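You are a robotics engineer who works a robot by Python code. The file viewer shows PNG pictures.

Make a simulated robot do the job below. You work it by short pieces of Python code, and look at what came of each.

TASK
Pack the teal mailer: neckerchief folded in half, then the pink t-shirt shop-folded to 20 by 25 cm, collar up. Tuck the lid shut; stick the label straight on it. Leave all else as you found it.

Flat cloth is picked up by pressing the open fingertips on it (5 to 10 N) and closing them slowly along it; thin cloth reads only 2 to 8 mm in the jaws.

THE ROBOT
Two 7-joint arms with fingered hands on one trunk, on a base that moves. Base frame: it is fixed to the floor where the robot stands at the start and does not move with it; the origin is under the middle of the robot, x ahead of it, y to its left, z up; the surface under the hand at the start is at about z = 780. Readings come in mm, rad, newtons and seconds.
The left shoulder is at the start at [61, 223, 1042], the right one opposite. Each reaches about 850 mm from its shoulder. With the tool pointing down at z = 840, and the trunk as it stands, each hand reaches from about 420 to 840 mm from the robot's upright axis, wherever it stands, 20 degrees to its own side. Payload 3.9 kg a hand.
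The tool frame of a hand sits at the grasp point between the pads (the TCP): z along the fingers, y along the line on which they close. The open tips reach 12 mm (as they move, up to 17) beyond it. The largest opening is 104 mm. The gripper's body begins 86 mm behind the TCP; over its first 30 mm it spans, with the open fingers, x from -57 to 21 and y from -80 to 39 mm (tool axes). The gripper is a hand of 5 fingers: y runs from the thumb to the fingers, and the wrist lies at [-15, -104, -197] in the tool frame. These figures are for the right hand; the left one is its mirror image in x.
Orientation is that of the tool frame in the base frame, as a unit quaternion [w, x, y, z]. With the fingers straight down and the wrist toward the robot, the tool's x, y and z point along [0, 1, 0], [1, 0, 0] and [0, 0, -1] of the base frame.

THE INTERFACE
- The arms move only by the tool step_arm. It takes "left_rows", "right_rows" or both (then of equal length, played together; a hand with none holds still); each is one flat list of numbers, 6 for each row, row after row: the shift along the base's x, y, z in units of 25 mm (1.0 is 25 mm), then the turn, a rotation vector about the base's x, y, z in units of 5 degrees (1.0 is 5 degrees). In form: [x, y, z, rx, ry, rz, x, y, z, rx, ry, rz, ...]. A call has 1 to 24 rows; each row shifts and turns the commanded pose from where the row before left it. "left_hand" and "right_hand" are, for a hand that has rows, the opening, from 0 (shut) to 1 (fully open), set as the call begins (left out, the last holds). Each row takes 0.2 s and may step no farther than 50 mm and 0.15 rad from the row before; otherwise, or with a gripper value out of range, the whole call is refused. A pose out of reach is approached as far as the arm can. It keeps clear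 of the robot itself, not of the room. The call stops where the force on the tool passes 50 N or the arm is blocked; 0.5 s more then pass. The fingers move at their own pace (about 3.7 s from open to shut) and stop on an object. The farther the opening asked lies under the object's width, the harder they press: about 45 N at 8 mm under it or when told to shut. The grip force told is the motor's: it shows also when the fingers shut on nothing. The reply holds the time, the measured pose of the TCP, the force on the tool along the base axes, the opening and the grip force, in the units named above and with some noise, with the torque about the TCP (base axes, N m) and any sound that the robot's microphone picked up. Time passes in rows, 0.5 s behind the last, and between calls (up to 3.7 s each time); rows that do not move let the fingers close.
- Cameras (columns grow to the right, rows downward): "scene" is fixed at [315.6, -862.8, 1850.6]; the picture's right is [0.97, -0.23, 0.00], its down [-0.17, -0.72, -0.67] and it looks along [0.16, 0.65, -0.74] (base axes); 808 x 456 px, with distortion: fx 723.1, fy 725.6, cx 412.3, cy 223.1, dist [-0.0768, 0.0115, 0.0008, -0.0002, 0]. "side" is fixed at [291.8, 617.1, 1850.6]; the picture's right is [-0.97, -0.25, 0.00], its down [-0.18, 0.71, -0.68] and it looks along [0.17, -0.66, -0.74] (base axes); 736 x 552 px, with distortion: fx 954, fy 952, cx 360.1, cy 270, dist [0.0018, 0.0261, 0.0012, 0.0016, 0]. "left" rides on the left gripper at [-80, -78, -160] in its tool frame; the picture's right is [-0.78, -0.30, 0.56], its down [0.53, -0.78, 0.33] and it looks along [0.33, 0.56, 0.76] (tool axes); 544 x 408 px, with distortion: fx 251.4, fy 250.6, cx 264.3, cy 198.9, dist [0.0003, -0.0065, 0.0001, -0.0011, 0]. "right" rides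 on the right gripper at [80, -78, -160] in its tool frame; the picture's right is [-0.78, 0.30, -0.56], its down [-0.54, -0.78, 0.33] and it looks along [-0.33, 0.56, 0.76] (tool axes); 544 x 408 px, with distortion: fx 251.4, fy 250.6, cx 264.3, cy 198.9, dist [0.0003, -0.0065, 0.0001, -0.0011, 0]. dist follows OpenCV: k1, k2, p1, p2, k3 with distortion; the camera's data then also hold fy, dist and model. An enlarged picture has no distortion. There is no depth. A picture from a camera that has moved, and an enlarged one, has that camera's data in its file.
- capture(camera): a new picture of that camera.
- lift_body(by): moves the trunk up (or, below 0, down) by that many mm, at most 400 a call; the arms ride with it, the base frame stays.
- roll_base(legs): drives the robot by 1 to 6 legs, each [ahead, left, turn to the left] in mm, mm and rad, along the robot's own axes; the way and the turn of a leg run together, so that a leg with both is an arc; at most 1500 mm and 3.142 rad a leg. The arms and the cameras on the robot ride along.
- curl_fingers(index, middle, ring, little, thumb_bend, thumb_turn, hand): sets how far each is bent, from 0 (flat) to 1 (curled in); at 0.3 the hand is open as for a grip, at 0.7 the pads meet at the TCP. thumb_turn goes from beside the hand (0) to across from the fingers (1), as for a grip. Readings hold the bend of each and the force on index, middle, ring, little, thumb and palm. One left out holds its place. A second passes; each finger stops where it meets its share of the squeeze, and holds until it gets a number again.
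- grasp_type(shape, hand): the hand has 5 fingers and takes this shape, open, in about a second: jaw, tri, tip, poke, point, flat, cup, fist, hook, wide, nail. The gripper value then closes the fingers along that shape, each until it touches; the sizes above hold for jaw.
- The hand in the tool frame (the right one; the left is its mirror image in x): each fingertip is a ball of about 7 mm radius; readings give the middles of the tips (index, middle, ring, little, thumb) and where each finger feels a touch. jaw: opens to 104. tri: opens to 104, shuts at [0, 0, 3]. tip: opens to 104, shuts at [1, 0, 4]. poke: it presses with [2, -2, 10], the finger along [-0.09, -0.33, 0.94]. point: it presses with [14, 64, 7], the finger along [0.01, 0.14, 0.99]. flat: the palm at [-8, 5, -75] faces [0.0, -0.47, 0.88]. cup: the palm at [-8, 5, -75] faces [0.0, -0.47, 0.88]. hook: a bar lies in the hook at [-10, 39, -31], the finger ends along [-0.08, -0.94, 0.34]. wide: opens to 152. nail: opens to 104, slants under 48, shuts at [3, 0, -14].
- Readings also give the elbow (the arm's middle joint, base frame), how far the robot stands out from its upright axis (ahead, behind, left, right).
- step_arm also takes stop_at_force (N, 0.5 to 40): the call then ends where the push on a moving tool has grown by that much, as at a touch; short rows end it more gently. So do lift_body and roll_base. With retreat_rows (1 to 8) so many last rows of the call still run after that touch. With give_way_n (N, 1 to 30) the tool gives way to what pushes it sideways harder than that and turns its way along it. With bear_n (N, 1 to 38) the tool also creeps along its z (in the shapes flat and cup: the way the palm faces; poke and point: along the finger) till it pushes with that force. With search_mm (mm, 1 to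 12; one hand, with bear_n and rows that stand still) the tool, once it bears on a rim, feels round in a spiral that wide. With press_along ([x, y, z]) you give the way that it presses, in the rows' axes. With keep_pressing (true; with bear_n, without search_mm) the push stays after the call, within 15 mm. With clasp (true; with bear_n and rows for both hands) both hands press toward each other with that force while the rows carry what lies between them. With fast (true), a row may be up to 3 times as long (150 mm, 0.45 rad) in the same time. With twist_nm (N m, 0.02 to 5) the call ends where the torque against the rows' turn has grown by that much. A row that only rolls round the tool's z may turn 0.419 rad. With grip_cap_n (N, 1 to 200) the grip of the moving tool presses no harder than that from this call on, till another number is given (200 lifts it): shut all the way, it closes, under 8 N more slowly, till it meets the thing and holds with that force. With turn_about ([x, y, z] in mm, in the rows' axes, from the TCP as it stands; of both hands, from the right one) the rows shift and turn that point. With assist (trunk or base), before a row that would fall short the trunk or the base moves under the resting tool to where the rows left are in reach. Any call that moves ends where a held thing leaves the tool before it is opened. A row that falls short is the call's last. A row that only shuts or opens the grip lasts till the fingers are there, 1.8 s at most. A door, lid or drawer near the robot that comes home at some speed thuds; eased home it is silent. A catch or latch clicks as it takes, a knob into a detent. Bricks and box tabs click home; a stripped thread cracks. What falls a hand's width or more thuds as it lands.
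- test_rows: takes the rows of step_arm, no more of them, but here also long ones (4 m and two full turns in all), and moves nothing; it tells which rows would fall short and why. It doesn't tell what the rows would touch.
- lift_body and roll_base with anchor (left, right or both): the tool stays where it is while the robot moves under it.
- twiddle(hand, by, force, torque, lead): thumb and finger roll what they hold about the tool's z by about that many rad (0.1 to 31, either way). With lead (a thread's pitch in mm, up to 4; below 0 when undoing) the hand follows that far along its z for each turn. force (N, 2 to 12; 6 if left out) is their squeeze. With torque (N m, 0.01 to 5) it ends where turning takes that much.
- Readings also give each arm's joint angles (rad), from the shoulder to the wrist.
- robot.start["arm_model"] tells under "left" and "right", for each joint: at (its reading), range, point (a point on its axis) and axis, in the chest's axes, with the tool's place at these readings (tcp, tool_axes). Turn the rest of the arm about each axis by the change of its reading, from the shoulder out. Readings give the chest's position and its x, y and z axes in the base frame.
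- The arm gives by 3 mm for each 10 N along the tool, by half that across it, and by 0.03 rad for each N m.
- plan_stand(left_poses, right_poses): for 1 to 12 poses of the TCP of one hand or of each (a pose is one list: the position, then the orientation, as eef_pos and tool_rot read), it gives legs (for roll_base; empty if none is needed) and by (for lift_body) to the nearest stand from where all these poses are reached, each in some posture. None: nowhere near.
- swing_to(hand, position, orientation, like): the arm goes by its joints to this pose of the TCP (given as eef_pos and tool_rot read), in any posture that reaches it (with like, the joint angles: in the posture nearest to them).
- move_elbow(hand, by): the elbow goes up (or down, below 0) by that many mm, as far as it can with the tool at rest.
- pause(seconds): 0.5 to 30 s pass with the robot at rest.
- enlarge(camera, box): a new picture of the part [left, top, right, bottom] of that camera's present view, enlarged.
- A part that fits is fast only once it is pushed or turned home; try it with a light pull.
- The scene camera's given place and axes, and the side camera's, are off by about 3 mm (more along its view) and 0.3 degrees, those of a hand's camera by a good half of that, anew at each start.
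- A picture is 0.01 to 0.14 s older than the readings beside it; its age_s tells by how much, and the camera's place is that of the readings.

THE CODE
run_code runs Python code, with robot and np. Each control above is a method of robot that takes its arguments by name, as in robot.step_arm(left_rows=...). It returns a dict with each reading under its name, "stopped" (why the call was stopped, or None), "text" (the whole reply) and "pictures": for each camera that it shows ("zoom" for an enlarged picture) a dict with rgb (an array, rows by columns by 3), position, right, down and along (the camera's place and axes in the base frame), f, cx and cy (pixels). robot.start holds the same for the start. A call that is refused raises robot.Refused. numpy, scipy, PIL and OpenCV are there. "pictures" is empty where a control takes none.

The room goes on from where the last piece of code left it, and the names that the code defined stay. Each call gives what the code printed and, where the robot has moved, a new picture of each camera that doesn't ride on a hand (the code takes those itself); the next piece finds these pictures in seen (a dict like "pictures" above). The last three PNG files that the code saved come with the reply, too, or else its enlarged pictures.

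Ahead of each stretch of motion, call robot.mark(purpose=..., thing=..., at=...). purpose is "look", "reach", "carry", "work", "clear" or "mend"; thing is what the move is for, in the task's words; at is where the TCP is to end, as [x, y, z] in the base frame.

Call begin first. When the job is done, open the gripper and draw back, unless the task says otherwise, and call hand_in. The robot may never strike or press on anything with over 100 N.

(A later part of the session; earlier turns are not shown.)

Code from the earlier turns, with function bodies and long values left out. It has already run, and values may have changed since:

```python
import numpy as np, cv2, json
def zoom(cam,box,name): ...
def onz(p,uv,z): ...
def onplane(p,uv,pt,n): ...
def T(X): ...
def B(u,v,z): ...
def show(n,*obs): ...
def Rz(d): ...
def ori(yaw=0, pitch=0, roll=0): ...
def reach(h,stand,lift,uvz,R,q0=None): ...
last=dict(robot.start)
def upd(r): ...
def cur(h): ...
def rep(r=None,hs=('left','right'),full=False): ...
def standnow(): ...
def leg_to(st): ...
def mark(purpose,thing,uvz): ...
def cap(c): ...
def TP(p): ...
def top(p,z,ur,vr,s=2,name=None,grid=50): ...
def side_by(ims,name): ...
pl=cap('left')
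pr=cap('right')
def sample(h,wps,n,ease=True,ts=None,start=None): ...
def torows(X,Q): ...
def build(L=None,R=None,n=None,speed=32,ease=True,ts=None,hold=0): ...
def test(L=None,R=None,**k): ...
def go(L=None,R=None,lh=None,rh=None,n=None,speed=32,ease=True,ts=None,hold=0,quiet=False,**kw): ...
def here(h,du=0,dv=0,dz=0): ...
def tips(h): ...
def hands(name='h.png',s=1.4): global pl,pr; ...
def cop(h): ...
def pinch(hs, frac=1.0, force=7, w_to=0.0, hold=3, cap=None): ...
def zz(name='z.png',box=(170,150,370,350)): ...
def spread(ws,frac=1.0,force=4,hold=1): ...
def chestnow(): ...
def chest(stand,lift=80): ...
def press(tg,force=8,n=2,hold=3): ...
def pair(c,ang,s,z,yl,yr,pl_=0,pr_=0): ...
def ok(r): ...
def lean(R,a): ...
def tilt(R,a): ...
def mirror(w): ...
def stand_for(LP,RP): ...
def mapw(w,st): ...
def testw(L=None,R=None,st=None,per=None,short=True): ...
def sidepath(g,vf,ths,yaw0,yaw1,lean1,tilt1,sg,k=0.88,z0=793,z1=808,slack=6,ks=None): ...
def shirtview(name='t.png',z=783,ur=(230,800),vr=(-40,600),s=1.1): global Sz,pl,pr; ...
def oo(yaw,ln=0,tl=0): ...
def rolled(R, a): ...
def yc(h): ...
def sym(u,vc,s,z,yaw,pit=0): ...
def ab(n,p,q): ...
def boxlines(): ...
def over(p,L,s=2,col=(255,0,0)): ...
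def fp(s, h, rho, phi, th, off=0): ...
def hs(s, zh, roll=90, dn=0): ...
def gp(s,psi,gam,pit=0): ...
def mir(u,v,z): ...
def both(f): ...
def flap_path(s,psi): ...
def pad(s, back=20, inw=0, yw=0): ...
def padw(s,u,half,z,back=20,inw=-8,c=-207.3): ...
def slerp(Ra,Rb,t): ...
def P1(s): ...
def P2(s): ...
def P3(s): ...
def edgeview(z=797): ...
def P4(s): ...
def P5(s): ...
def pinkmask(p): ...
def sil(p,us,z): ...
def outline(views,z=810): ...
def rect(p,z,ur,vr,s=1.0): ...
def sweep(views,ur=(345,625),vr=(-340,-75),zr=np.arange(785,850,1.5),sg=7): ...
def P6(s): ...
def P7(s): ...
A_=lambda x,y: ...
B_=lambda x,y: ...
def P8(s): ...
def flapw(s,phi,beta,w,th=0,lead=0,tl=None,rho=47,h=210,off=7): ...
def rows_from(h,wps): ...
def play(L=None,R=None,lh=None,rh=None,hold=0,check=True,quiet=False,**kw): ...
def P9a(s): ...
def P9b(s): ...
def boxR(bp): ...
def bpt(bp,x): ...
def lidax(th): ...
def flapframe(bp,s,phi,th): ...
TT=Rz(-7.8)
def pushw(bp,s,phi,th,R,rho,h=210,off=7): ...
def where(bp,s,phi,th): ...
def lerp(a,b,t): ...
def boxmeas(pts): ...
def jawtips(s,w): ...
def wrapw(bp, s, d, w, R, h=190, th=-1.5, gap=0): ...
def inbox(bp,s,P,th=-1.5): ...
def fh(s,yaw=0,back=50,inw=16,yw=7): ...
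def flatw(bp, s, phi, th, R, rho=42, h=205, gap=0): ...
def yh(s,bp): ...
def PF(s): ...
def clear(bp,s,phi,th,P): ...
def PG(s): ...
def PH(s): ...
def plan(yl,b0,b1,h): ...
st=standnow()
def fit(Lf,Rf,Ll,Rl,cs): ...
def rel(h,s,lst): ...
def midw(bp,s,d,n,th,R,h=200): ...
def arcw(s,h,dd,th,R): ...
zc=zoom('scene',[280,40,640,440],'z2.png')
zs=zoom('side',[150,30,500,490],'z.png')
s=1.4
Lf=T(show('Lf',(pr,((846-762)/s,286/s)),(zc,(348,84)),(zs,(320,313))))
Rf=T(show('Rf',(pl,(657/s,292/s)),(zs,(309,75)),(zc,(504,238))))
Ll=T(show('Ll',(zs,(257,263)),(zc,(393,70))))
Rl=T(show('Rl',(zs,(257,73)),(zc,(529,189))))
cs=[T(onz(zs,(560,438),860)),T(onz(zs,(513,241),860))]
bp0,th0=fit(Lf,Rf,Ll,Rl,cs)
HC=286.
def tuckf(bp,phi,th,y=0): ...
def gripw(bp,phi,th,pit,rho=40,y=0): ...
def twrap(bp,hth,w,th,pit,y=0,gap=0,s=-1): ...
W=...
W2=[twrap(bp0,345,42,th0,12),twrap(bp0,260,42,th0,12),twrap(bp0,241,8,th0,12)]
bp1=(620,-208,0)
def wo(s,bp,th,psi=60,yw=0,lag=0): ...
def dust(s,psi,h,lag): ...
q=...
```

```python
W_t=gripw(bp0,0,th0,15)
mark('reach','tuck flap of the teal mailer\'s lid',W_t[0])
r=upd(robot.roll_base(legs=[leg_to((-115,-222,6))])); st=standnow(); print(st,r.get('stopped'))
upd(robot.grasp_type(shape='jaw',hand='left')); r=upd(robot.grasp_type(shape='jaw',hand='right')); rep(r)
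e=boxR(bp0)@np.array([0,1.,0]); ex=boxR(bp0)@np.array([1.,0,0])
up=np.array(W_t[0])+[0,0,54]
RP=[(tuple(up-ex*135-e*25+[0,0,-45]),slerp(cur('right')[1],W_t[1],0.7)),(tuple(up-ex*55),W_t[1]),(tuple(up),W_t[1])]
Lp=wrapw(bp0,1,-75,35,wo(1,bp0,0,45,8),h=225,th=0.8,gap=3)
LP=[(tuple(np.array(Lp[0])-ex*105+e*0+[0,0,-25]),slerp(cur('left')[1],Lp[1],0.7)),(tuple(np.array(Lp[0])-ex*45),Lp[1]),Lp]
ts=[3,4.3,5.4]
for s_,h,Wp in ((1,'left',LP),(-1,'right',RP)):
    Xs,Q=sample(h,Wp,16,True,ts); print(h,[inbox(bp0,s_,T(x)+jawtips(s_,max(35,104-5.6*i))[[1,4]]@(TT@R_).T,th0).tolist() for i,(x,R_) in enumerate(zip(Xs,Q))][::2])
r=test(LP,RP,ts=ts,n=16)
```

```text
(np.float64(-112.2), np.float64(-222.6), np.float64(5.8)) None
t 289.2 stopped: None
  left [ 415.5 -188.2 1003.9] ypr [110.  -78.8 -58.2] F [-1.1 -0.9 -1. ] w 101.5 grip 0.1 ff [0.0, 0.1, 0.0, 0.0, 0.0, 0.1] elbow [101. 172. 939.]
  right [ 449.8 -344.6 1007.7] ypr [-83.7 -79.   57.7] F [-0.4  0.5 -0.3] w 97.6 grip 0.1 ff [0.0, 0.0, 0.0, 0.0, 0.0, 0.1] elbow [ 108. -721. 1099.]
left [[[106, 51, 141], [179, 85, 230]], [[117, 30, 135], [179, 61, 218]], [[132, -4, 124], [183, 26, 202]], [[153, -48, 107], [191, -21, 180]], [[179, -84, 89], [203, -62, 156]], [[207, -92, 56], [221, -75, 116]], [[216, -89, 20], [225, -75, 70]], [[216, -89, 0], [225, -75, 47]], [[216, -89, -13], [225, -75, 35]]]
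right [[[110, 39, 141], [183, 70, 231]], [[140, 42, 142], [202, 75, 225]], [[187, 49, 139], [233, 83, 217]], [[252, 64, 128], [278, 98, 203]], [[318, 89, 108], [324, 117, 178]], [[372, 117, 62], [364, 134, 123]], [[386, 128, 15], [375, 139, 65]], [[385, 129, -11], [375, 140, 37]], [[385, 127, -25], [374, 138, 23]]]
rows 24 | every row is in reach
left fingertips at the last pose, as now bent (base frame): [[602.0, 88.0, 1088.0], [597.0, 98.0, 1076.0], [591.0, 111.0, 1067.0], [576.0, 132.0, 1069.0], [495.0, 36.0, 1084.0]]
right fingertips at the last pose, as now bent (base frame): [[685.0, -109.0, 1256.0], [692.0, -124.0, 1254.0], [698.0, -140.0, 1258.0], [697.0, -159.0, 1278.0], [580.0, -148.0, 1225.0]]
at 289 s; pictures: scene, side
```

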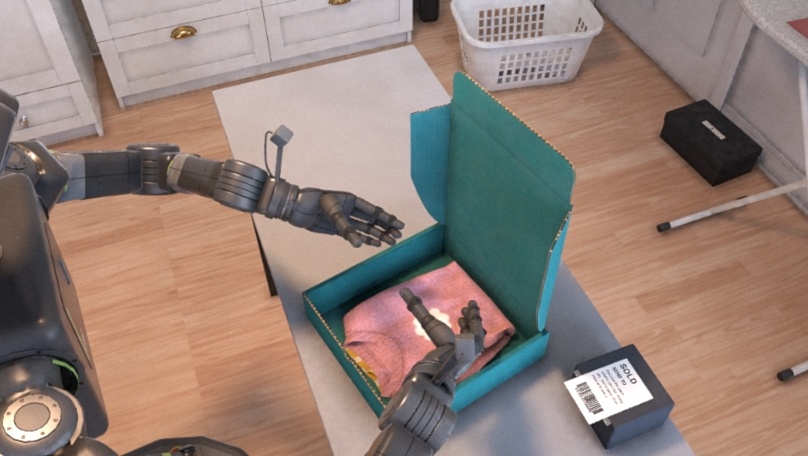

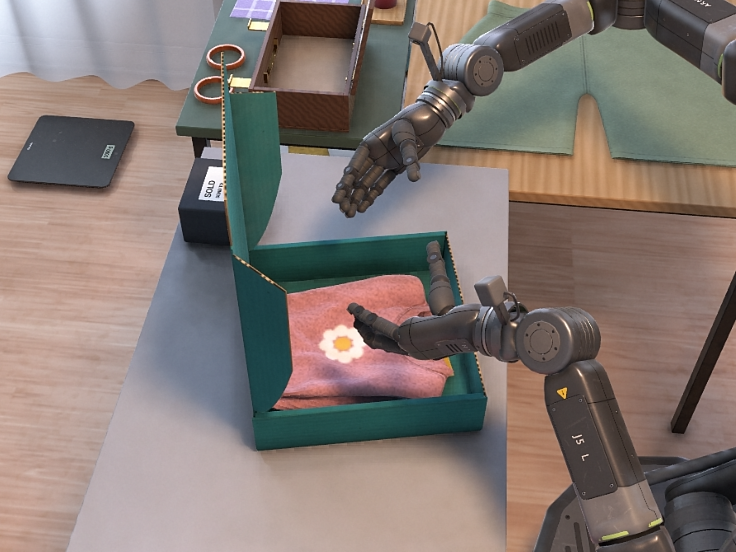

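```python
RP[0]=(RP[0][0],slerp(cur('right')[1],W_t[1],0.62)); RP[1]=(RP[1][0],slerp(cur('right')[1],W_t[1],0.88))
ts=[3.3,4.6,5.6]
if ok(test(LP,RP,ts=ts,n=16)): go(LP,RP,lh=0.34,rh=0.3,n=16,ts=ts)
hands('c.png')
```

```text
rows 20 | every row is in reach
left fingertips at the last pose, as now bent (base frame): [[602.0, 88.0, 1088.0], [597.0, 97.0, 1076.0], [591.0, 111.0, 1067.0], [576.0, 131.0, 1069.0], [495.0, 36.0, 1084.0]]
right fingertips at the last pose, as now bent (base frame): [[685.0, -109.0, 1256.0], [691.0, -124.0, 1254.0], [698.0, -140.0, 1258.0], [697.0, -158.0, 1278.0], [579.0, -148.0, 1224.0]]
t 294.4 stopped: None
   left joints allow a turn about the tool's z of : [1.571, -1.396]
   right joints allow a turn about the tool's z of : [0.524, -0.524]
  left [ 551.1   -8.2 1085.5] ypr [ 20.5  -0.3 -45.2] F [-0.6 -0.6 -0.6] w 36.4 grip 0.0 ff [0.1, 0.0, 0.1, 0.0, 0.1, 0.0] elbow [ 145.  214. 1099.]
  right [ 608.9 -219.2 1242.5] ypr [12.5 15.  -0. ] F [ 0.2 -0.   0.1] w 30.6 grip 0.0 ff [0.1, 0.1, 0.0, 0.0, 0.0, 0.0] elbow [ 234. -426. 1280.]
at 294 s; pictures: scene, side, c.png
```

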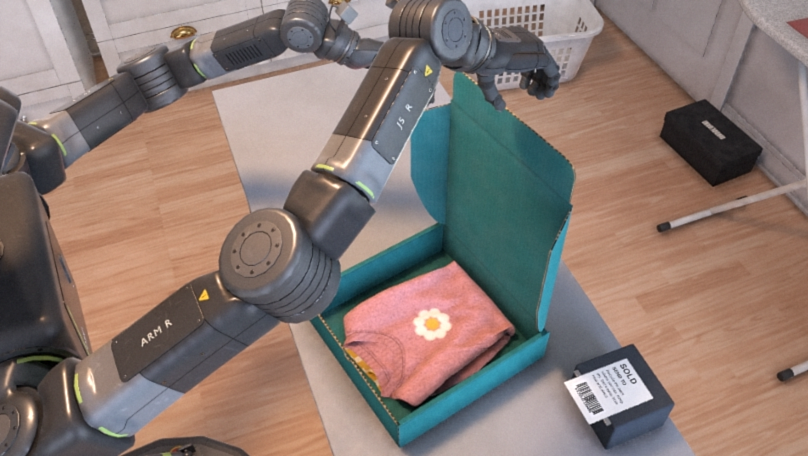

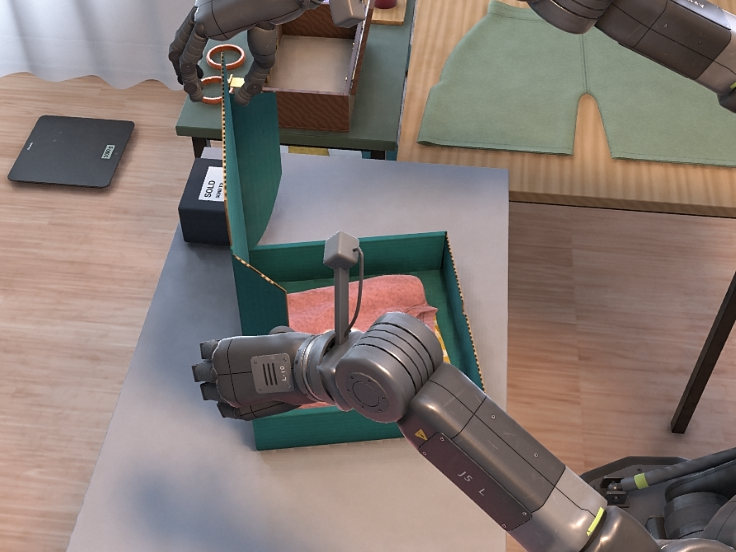

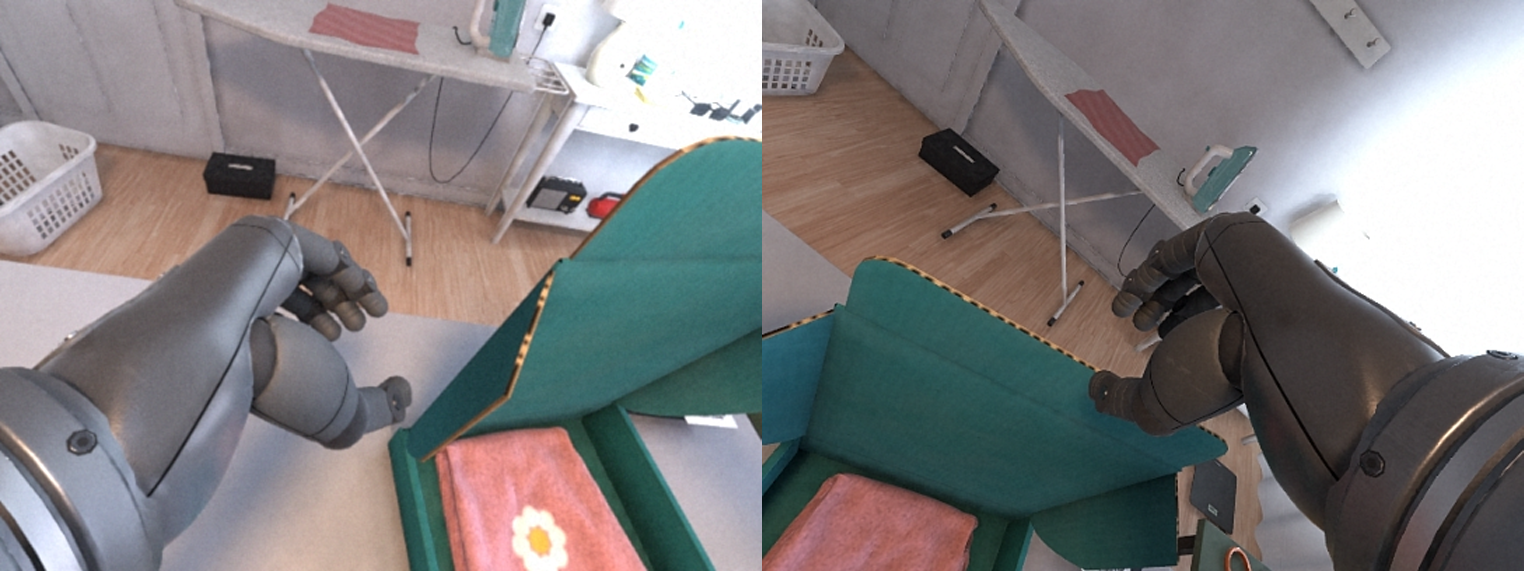

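```python
s=1.4
C,f,m=tuckf(bp0,0,th0)
for q in ((950,293),(1080,361)):
    P=T(onplane(pr,((q[0]-762)/s,q[1]/s),B(*C),Rz(7.8)@m)); print(inbox(bp0,-1,[P],th0))
P=T(onplane(pr,((930-762)/s,352/s),B(*C),Rz(7.8)@m)); print('crease',inbox(bp0,-1,[P],th0))
if ok(test(None,[W_t])):
    go(None,[W_t],rh=0.2,n=4,quiet=True)
    r=upd(robot.step_arm(right_rows=[0.]*6*5,right_hand=0,grip_cap_n=18)); rep(r,['right'],full=True)
hands('c.png')
```

```text
[[350 228   0]]
[[353 148   0]]
crease [[281 219   0]]
rows 2 | every row is in reach
right fingertips at the last pose, as now bent (base frame): [[651.0, -122.0, 1190.0], [657.0, -138.0, 1190.0], [662.0, -153.0, 1193.0], [666.0, -169.0, 1206.0], [611.0, -144.0, 1178.0]]
t 298.5 stopped: None
   left_mean force : [-0.28, -0.52, -0.73]
   right_mean force : [-0.25, -0.09, 0.24]
   right_touch : [[6.9, -1.1, 2.7], [-10.1, 0.4, 2.2], [-27.5, -0.7, -1.0], [-42.5, 0.9, -12.7], [0.2, -2.6, 4.7]]
   right joints allow a turn about the tool's z of : [0.873, -0.698]
  right [ 607.6 -220.7 1187.1] ypr [13.1 14.9 -0.4] F [-0.  -0.1 -0.1] w 0.0 grip 18.0 ff [7.9, 3.1, 3.5, 1.3, 15.9, 0.0] elbow [ 244. -461. 1260.]
     tips [[6.3, 5.1, 4.1], [-10.8, 4.6, 2.7], [-28.1, 4.0, 0.1], [-42.1, 6.1, -12.3], [1.3, -7.4, 3.1]] q [2.051, 0.22, -1.6, 0.874, 1.349, -1.096, 0.609]
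at 299 s; pictures: scene, side, c.png
```

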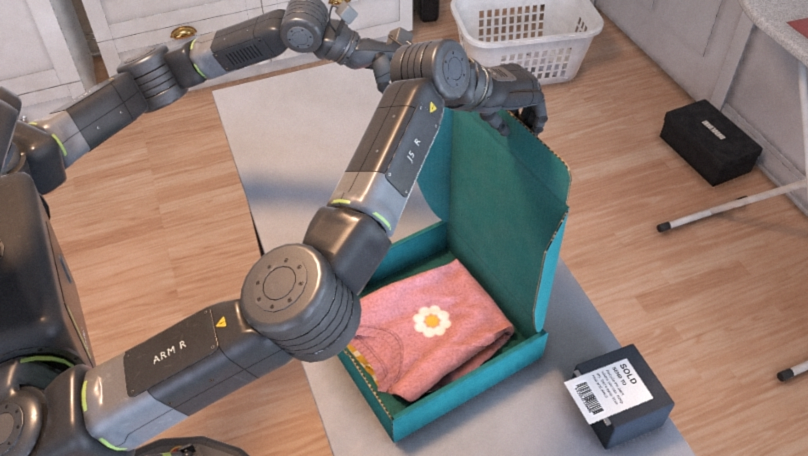

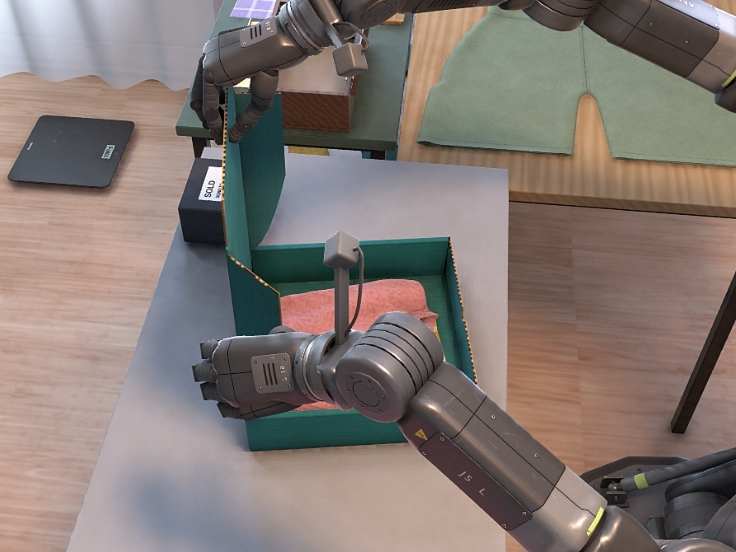

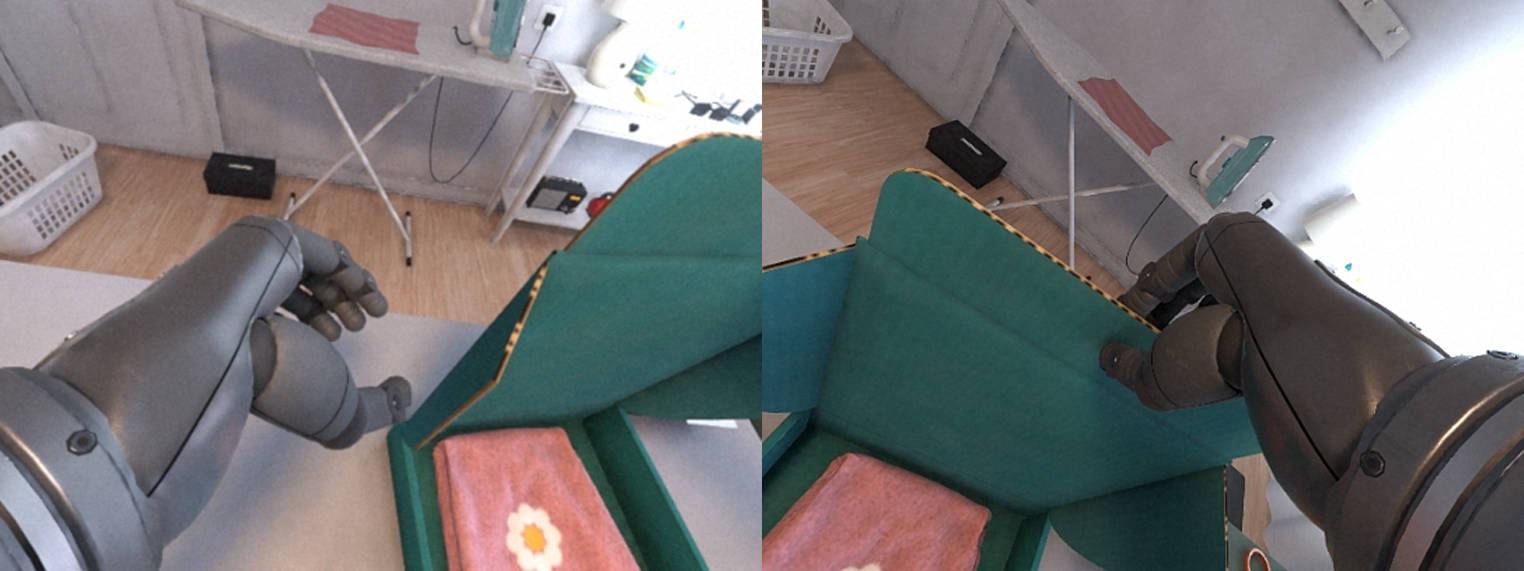

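```python
Wt=[gripw(bp0,p,th0,q) for p,q in ((8,32),(25,52),(42,68),(62,77),(85,80),(110,80))]
mark('work','tuck flap of the teal mailer\'s lid (crease)',Wt[-1][0])
ts=[2.2,4.8,7,8.8,10.6,12.6]
if ok(test(None,Wt,ts=ts,n=14,ease=False)): go(None,Wt,n=14,ts=ts,ease=False,hold=2)
print(last['right_wrist_torque'])
hands('c.png'); zc=zoom('scene',[280,40,640,440],'z2.png'); zs=zoom('side',[150,30,500,490],'z.png')
```

```text
rows 14 | every row is in reach
right fingertips at the last pose, as now bent (base frame): [[597.0, -142.0, 1137.0], [602.0, -157.0, 1137.0], [605.0, -175.0, 1136.0], [599.0, -193.0, 1140.0], [596.0, -148.0, 1124.0]]
t 301.9 stopped: None
   left_mean force : [-0.12, -0.74, -0.44]
   right_mean force : [-1.08, -0.28, 1.87]
   right_touch : [[5.4, 1.0, 1.9], [-9.7, -0.5, 2.2], [-27.9, -0.3, -0.7], [-49.3, 13.3, -61.4], [-0.4, -3.3, 3.5]]
   right joints allow a turn about the tool's z of : [2.967, -5.585]
  right [ 567.7 -228.8 1133. ] ypr [12.7 79.5 -0.3] F [-1.1  0.1  1.9] w 0.0 grip 18.4 ff [8.9, 2.8, 2.7, 5.4, 18.2, 0.1] elbow [ 245. -566. 1122.]
[-0.42, 0.29, 0.09]
z2.png (455, 808, 3) 814.7 349.0 208.3
z.png (550, 736, 3) 1138.8 410.1 287.3
at 302 s; pictures: scene, side, c.png, z2.png, z.png
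```

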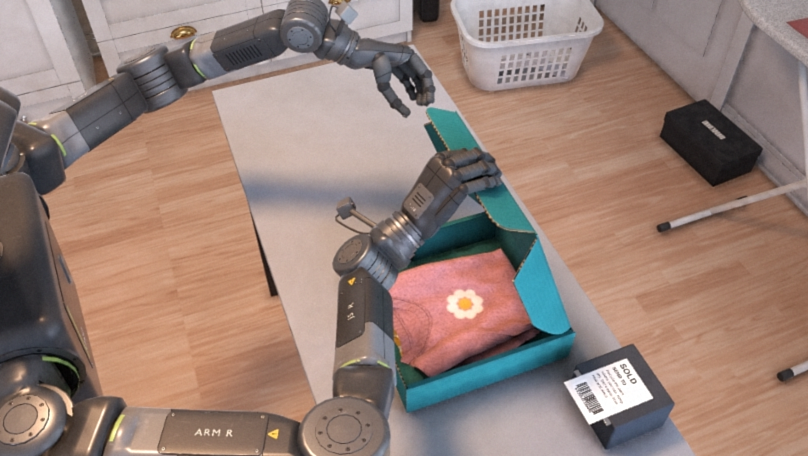

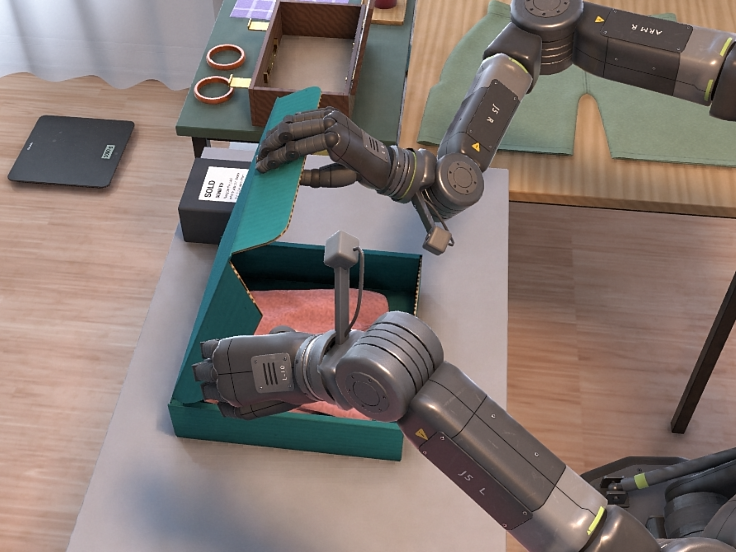

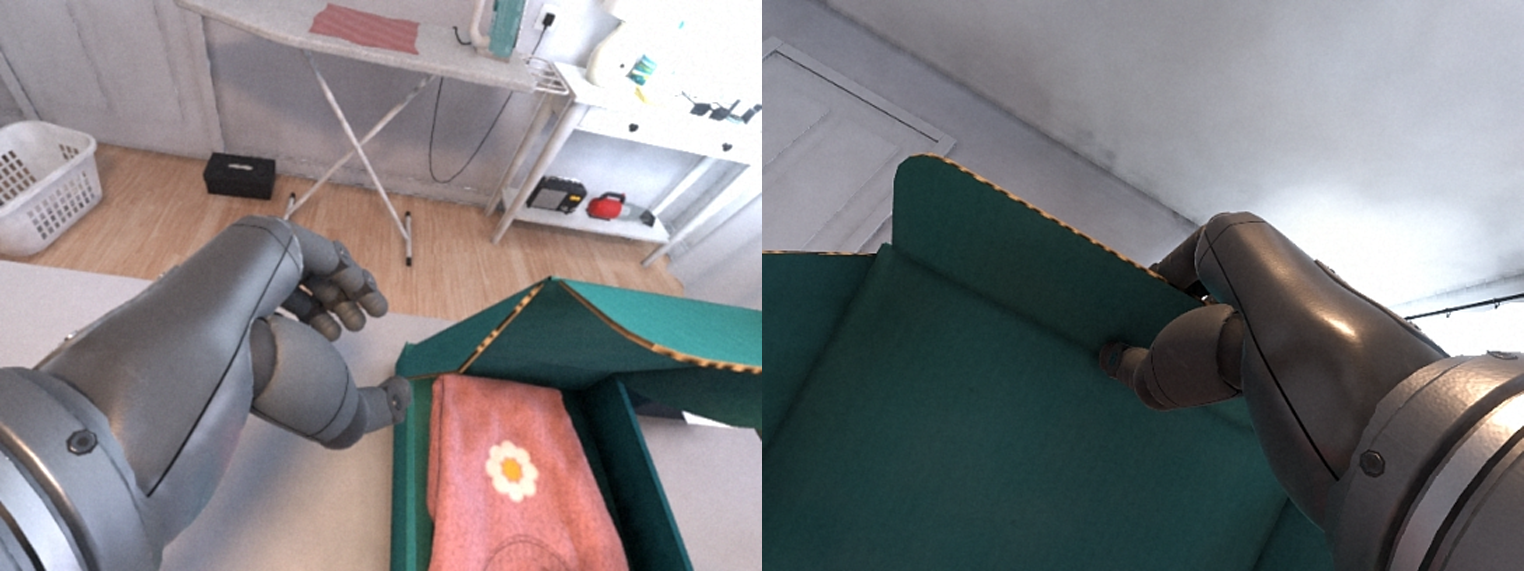

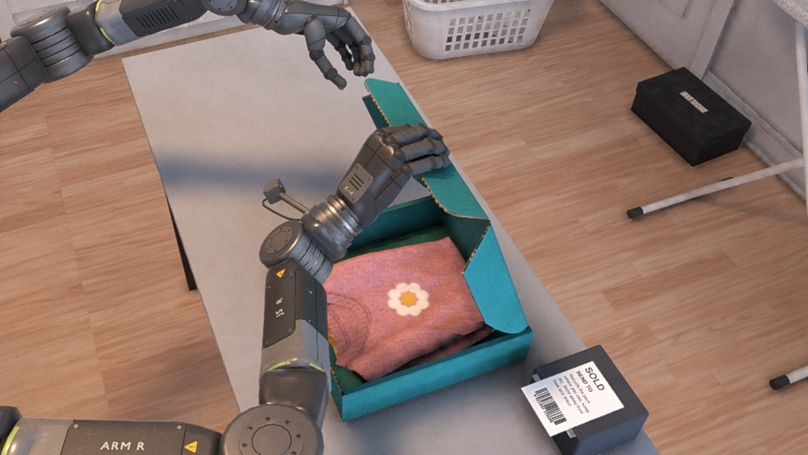

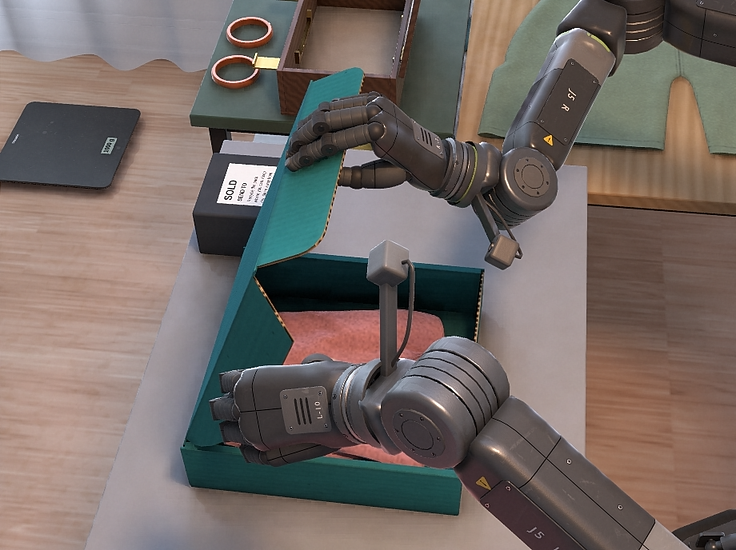

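```python
s=1.4
Ll=T(show('Ll',(pl,(550/s,279/s)),(zs,(256,274))))
Lf=T(show('Lf',(pl,(461/s,371/s)),(zs,(293,340)),(zc,(364,97))))
Rl=T(show('Rl',(zs,(312,84)),(zc,(489,223))))
Rf=T(show('Rf',(zc,(463,272)),(pl,(760/s,427/s))))
TL=T(show('tuck tip L',(zs,(318,244)),(zc,(367,81))))
TR=T(show('tuck tip R',(zs,(361,70)),(zc,(447,211))))
cs=[T(onz(zs,(483,269),860)),T(onz(zs,(182,447),860)),T(onz(zc,(531,332),860)),T(onz(zc,(342,394),860))]; print(cs)
print(np.degrees(np.arctan2(*(cs[2]-cs[3])[[1,0]])),np.degrees(np.arctan2(*(cs[2]-cs[1])[[1,0]]))+90)
print(tips('right'))
```

```text
Ll [ 593.6  -17.9 1120.5] table [ 585.7  -98.3 1120.5] [0.4, 0.4]
Lf [ 548.8   18.5 1084.6] table [ 546.2  -56.2 1084.6] [3.7, 1.3, 2.4]
Rl [ 625.9 -283.9 1125.3] table [ 581.6 -366.2 1125.3] [0.2, 0.2]
Rf [ 606.7 -266.7 1010.6] table [ 564.9 -346.6 1010.6] [5.5, 5.5]
tuck tip L [ 539.8  -32.5 1157.2] table [ 530.4 -105.5 1157.2] [1.1, 1.1]
tuck tip R [ 571.6 -280.1 1156.1] table [ 528.3 -355.1 1156.1] [0.5, 0.5]
[array([ 392.3, -375.6,  860. ]), array([687.7, -82.8, 860. ]), array([ 680.3, -380. ,  860. ]), array([ 390.2, -374.1,  860. ])]
-1.165110315515802 -1.4263162242488647
[[ 571.4 -224.3 1136.8]
 [ 574.7 -237.5 1137.7]
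 [ 574.4 -255.6 1135.4]
 [ 565.7 -272.1 1140. ]
 [ 569.1 -227.2 1125.2]]
at 302 s; pictures: none, as the robot has not moved
```

```python
bp0=(684,-231.5,-1.3); th0=20.8
def lidpt(bp,th,h,y,n):
    eh,nn=lidax(th); return bpt(bp,[0,y,859])+boxR(bp)@(h*eh+n*nn)
def inlid(bp,th,P):
    eh,nn=lidax(th); Q=(np.atleast_2d(P)-bpt(bp,[0,0,859]))@boxR(bp); return np.c_[Q@eh,Q[:,1],Q@nn].round().astype(int)
def thumbw(s,bp,th,h,y,n,w,R): return (tuple(lidpt(bp,th,h,y,n)-(TT@R)@jawtips(s,w)[4]),R)
print(inlid(bp0,th0,[Ll,Rl,TL,TR,Lf]).tolist(),inlid(bp0,th0,tips('right')).tolist())
RLt=ori(-1.3,16); yL=92
pre=thumbw(1,bp0,th0,358,yL,14,50,RLt)
LP=[((560,-35,1175),slerp(cur('left')[1],RLt,0.55)),pre]
fold=[thumbw(1,bp0,th0,h,yL,n,50,RLt) for h,n in ((330,24.5),(316,41),(294,50),(288,50.5),(264,48))]
Xs,Q=sample('left',LP,10); print([inlid(bp0,th0,T(x)+jawtips(1,50)[[0,3,4]]@(TT@R_).T).tolist() for x,R_ in zip(Xs,Q)])
r=testw(LP+fold,None)
for w in fold: print(np.round(w[0]),inlid(bp0,th0,np.array(w[0])+jawtips(1,50)@(TT@RLt).T).tolist())
```

```text
[[280, 131, 2], [284, -137, -2], [334, 122, 40], [332, -127, 37], [261, 172, 52]] [[300, 5, 7], [299, -8, 3], [297, -27, 4], [304, -43, 10], [290, 2, 13]]
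[[[251, 225, 18], [236, 268, 41], [270, 206, 77]], [[261, 225, 14], [247, 268, 36], [279, 206, 74]], [[274, 223, 8], [262, 268, 28], [291, 206, 69]], [[293, 218, 0], [284, 265, 17], [308, 203, 61]], [[315, 209, -12], [310, 258, 2], [327, 197, 51]], [[332, 196, -22], [332, 246, -13], [342, 188, 41]], [[342, 175, -31], [348, 225, -26], [351, 172, 33]], [[349, 146, -39], [359, 195, -37], [357, 146, 25]], [[352, 119, -45], [365, 168, -45], [359, 121, 20]], [[352, 100, -48], [367, 148, -50], [359, 104, 16]], [[352, 86, -50], [368, 134, -53], [358, 92, 14]]]
per 3 | every row is in reach
[ 577. -137. 1170.] [[324, 86, -40], [323, 103, -40], [327, 120, -40], [340, 134, -42], [330, 92, 25]]
[ 566. -137. 1151.] [[310, 86, -23], [309, 103, -23], [313, 120, -24], [326, 134, -26], [316, 92, 41]]
[ 566. -137. 1128.] [[288, 86, -14], [287, 103, -14], [291, 120, -15], [304, 134, -17], [294, 92, 50]]
[ 567. -137. 1122.] [[282, 86, -14], [281, 103, -14], [285, 120, -14], [298, 134, -16], [288, 92, 51]]
[ 578. -137. 1100.] [[258, 86, -16], [257, 103, -16], [261, 120, -17], [274, 134, -19], [264, 92, 48]]
at 302 s; pictures: scene, side
```

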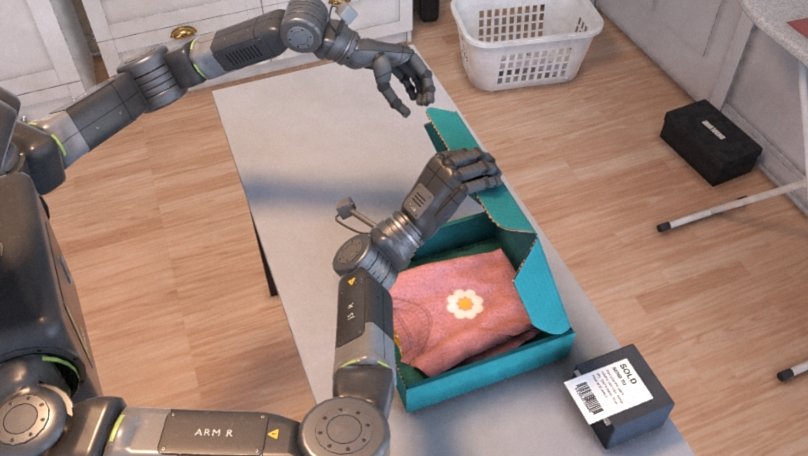

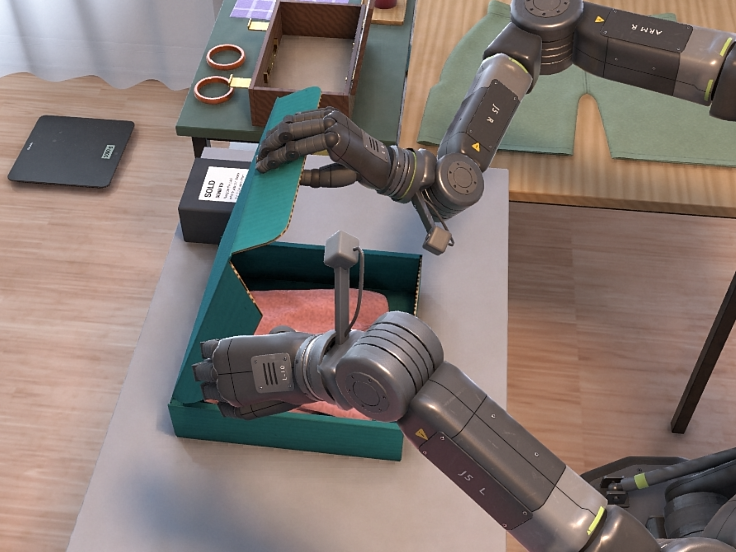

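```python
mark('reach','tuck flap of the teal mailer\'s lid',fold[0][0])
con=thumbw(1,bp0,th0,329,yL,24,50,RLt)
if ok(test(LP+[con],None,ts=[2.2,4.4,5.4])):
    go(LP+[con],None,lh=0.48,n=10,ts=[2.2,4.4,5.4])
hands('c.png'); zs=zoom('side',[170,60,400,330],'z.png')
```

```text
rows 12 | every row is in reach
left fingertips at the last pose, as now bent (base frame): [[617.0, -61.0, 1173.0], [615.0, -44.0, 1173.0], [612.0, -29.0, 1177.0], [608.0, -13.0, 1189.0], [568.0, -61.0, 1160.0]]
t 304.7 stopped: None
   right_touch : [[5.8, 1.3, 2.3], [-10.2, -0.6, 1.4], [-27.4, -2.4, -0.8], [-48.8, 13.5, -62.0], [-0.8, -2.9, 3.2]]
   left joints allow a turn about the tool's z of : [1.047, -0.873]
  left [ 577.9 -138.  1169.3] ypr [-1.4 16.3  0.2] F [0.  0.1 0.1] w 49.7 grip 0.1 ff [0.0, 0.1, 0.0, 0.0, 0.0, 0.0] elbow [ 208.   64. 1216.]
z.png (550, 736, 3) 1939.1 520.9 428.1
at 305 s; pictures: scene, side, c.png, z.png
```

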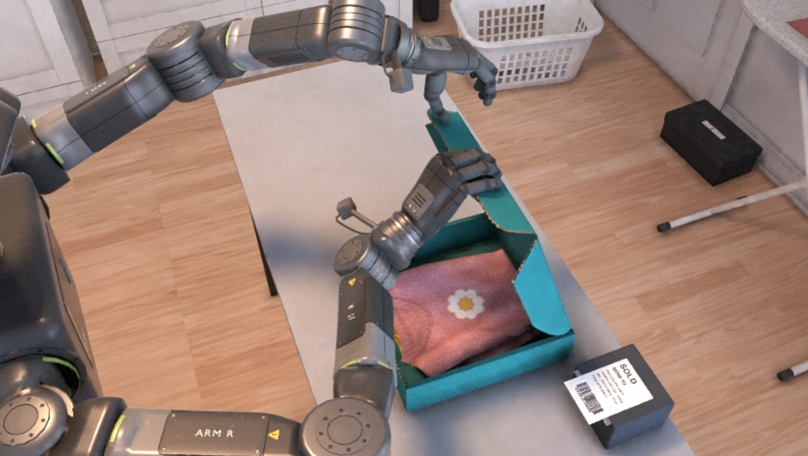

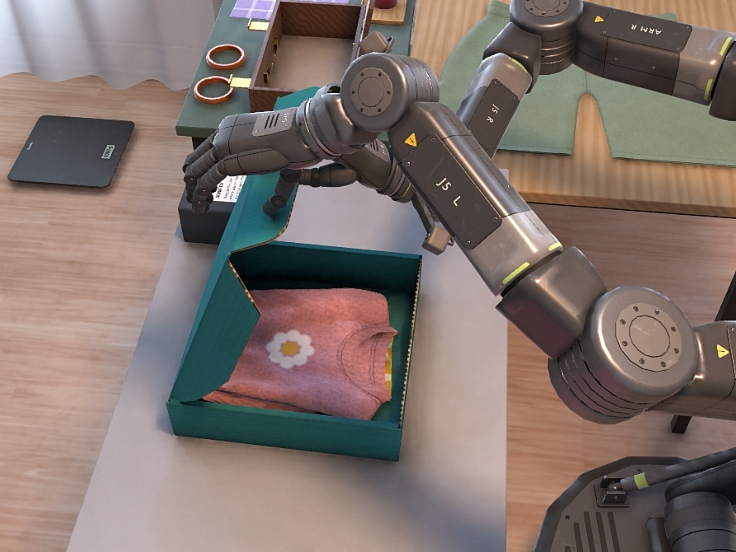

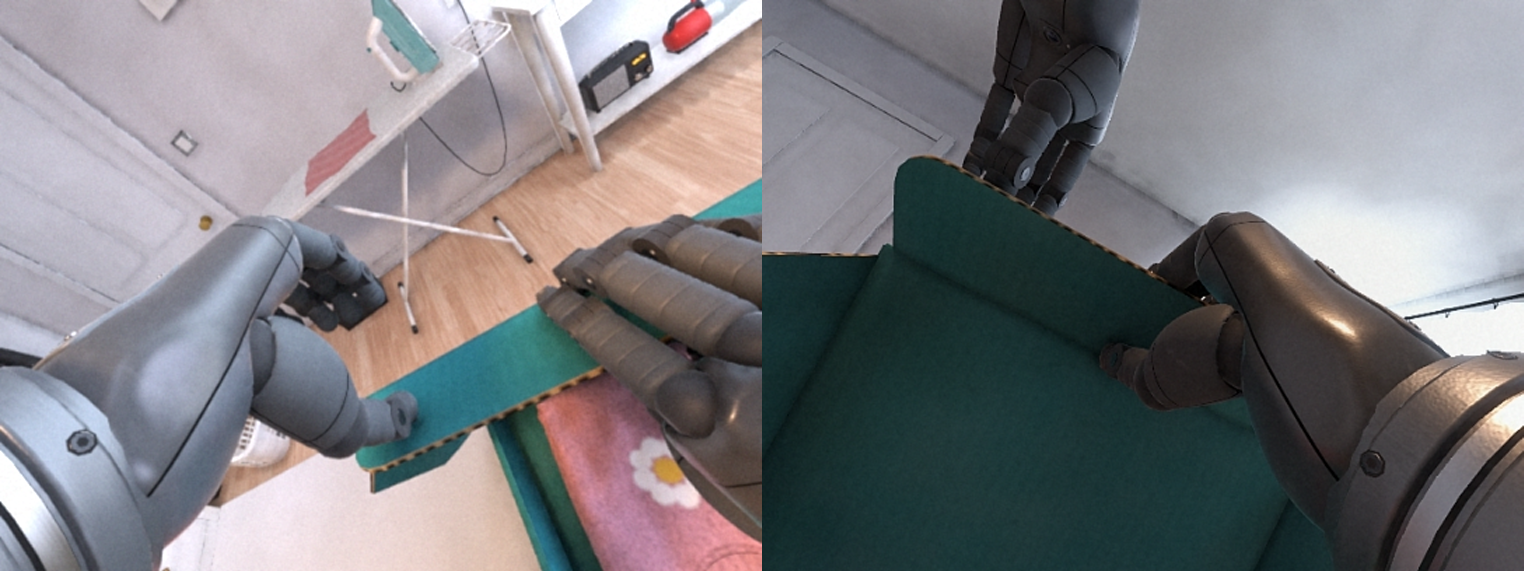

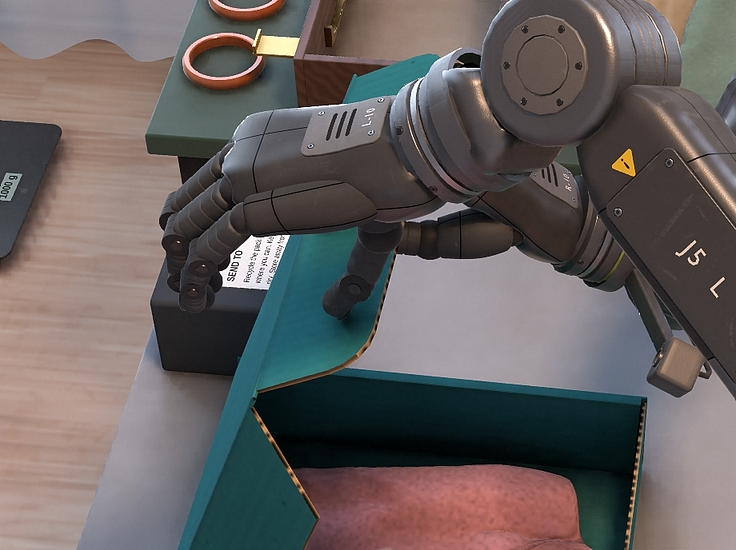

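```python
zoom('scene',[280,40,640,440],'a.png'); zoom('side',[150,30,500,490],'b.png'); hands('c.png')
```

```text
a.png (455, 808, 3) 814.7 349.0 208.3
b.png (550, 736, 3) 1138.8 410.1 287.3
at 305 s; pictures: a.png, b.png, c.png
```

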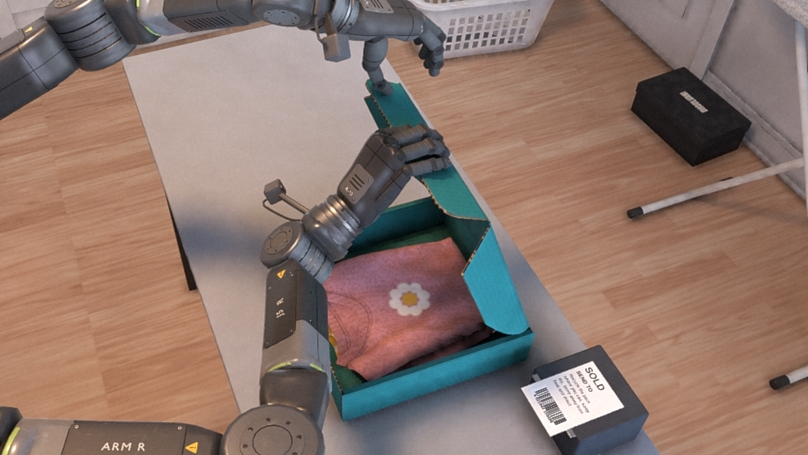

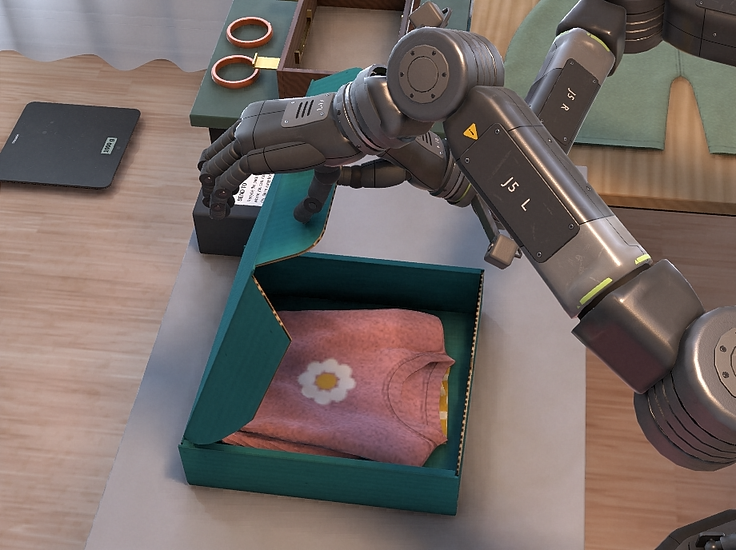

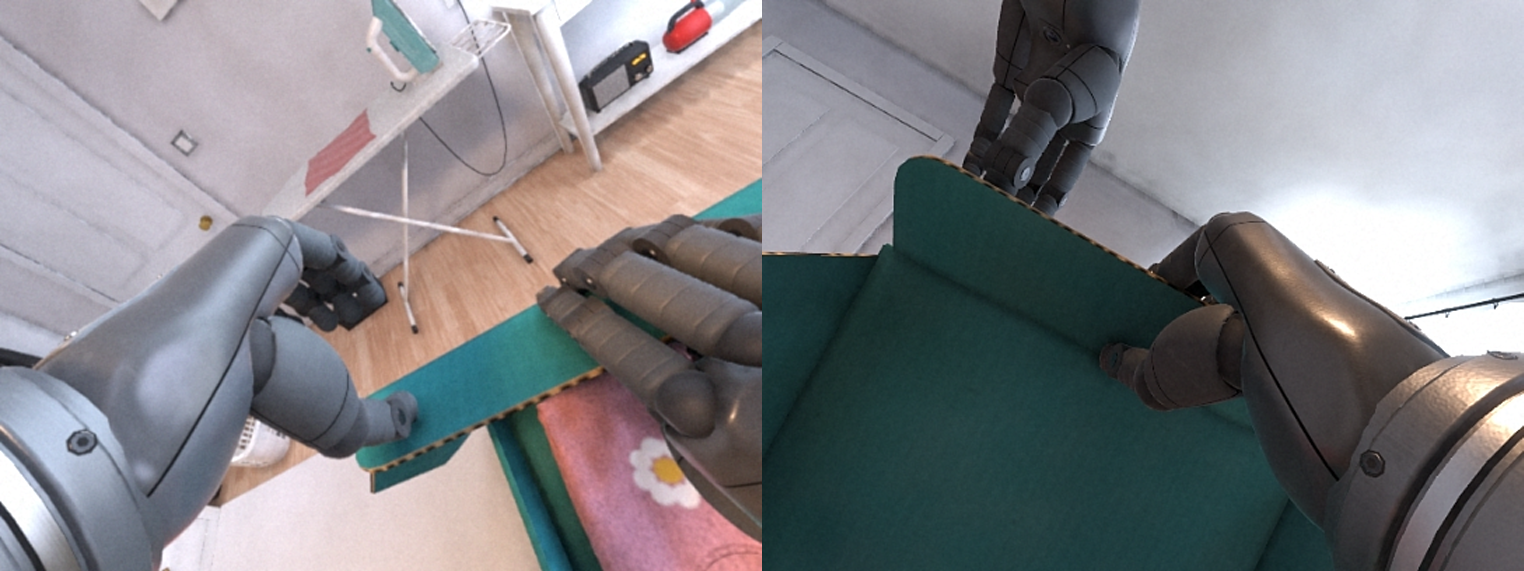

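```python
rep(full=True)
print({k:v for k,v in last.items() if 'out' in k or 'chest' in k})
Lp=here('left',-76,2,4); Rp=here('right',-76,2,4)
test([Lp],[Rp])
```

```text
left [ 577.9 -138.  1169.3] ypr [-1.4 16.3  0.2] F [0.  0.1 0.1] w 49.7 grip 0.1 ff [0.0, 0.1, 0.0, 0.0, 0.0, 0.0] elbow [ 208.   64. 1216.]
     tips [[-6.0, 32.6, 4.7], [11.4, 32.8, 3.4], [27.1, 32.3, -0.1], [43.0, 34.4, -11.6], [0.4, -33.2, 3.0]] q [1.885, 0.147, -1.293, 0.997, 0.984, -1.257, 0.733]
  right [ 568.2 -229.9 1133. ] ypr [12.7 79.5 -0.3] F [-0.2 -0.4  1. ] w 0.0 grip 18.1 ff [8.3, 2.5, 2.5, 6.5, 19.1, 0.1] elbow [ 245. -566. 1122.]
     tips [[3.5, 4.6, 3.8], [-10.1, 5.5, 4.0], [-26.4, 2.9, 0.3], [-43.5, 4.4, -11.8], [-0.6, -8.3, 2.9]] q [1.62, 0.555, -1.738, 1.686, -0.648, -1.175, 2.002]
{'stands out': [750.0, 390.0, 330.0, 450.0], 'chest position': [-86.1, -236.7, 1134.7], 'chest axes': [[0.969, 0.2352, -0.0757], [-0.2358, 0.9718, 0.0003], [0.0736, 0.0175, 0.9971]], "left joints allow a turn about the tool's z of": [1.047, -0.873], "right joints allow a turn about the tool's z of": [2.967, -5.585], 'right hand out of reach, approached as far as the arm can': 'row 21 (row 21: joint 2 at its end (1 is at the shoulder); short by 9.0 mm and 0.017 rad)'}
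rows 2 | every row is in reach
left fingertips at the last pose, as now bent (base frame): [[548.0, -69.0, 1179.0], [546.0, -52.0, 1179.0], [543.0, -36.0, 1183.0], [540.0, -21.0, 1195.0], [485.0, -70.0, 1162.0]]
right fingertips at the last pose, as now bent (base frame): [[522.0, -152.0, 1141.0], [527.0, -165.0, 1141.0], [529.0, -183.0, 1139.0], [524.0, -203.0, 1142.0], [520.0, -157.0, 1128.0]]
at 305 s; pictures: scene, side
```

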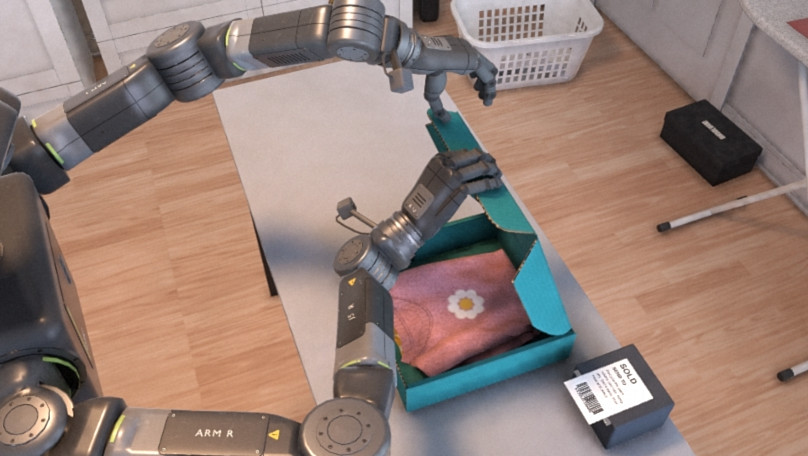

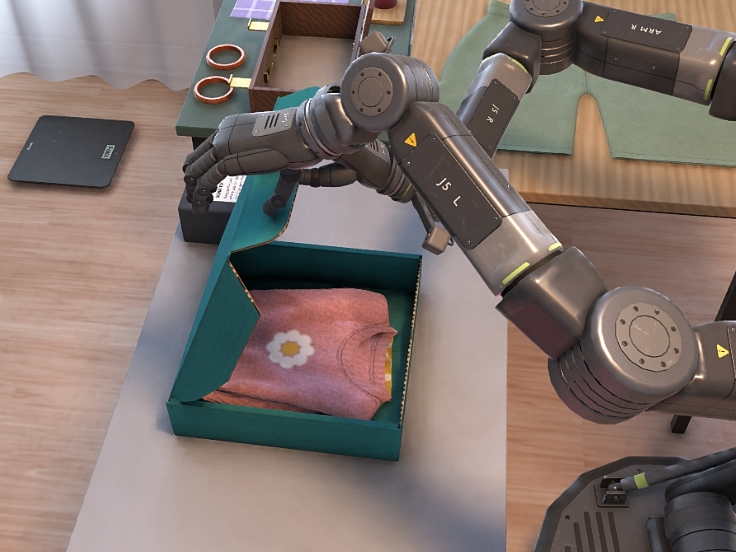

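```python
Lp=here('left',-74,2,17); Rp=(here('right',-80,2,8)[0],ori(10,68,0))
if ok(test([Lp],[Rp],n=7)):
    mark('mend','teal mailer (draw it back to its place)',Rp[0])
    go([Lp],[Rp],n=7)
ps=zoom('scene',[280,40,640,440],'a.png'); pd=zoom('side',[150,30,500,490],'b.png'); hands('c.png')
```

```text
rows 7 | every row is in reach
left fingertips at the last pose, as now bent (base frame): [[550.0, -69.0, 1192.0], [548.0, -52.0, 1192.0], [545.0, -36.0, 1196.0], [542.0, -20.0, 1208.0], [487.0, -70.0, 1175.0]]
right fingertips at the last pose, as now bent (base frame): [[519.0, -153.0, 1144.0], [523.0, -166.0, 1144.0], [524.0, -184.0, 1143.0], [519.0, -203.0, 1148.0], [515.0, -158.0, 1132.0]]
t 307.3 stopped: None
   right_touch : [[4.3, 1.4, 2.9], [-8.6, -1.2, 2.5], [-27.2, -2.8, -1.3], [-43.0, -1.7, -14.6], [-1.1, -3.2, 3.6]]
   left joints allow a turn about the tool's z of : [1.571, -1.396]
   right joints allow a turn about the tool's z of : [1.92, -1.92]
  left [ 504.  -135.4 1186.6] ypr [-1.6 16.2  0.2] F [-0.  -0.2 -0.1] w 49.7 grip 0.0 ff [0.0, 0.1, 0.1, 0.1, 0.0, 0.0] elbow [ 193.  112. 1221.]
  right [ 488.6 -226.4 1140.2] ypr [10.  68.2  0.4] F [ 0.3 -0.3 -0.2] w 0.0 grip 17.8 ff [10.8, 2.4, 1.4, 2.0, 17.1, 0.0] elbow [ 240. -580. 1144.]
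a.png (455, 808, 3) 814.7 349.0 208.3
b.png (550, 736, 3) 1138.8 410.1 287.3
at 308 s; pictures: scene, side, a.png, b.png, c.png
```

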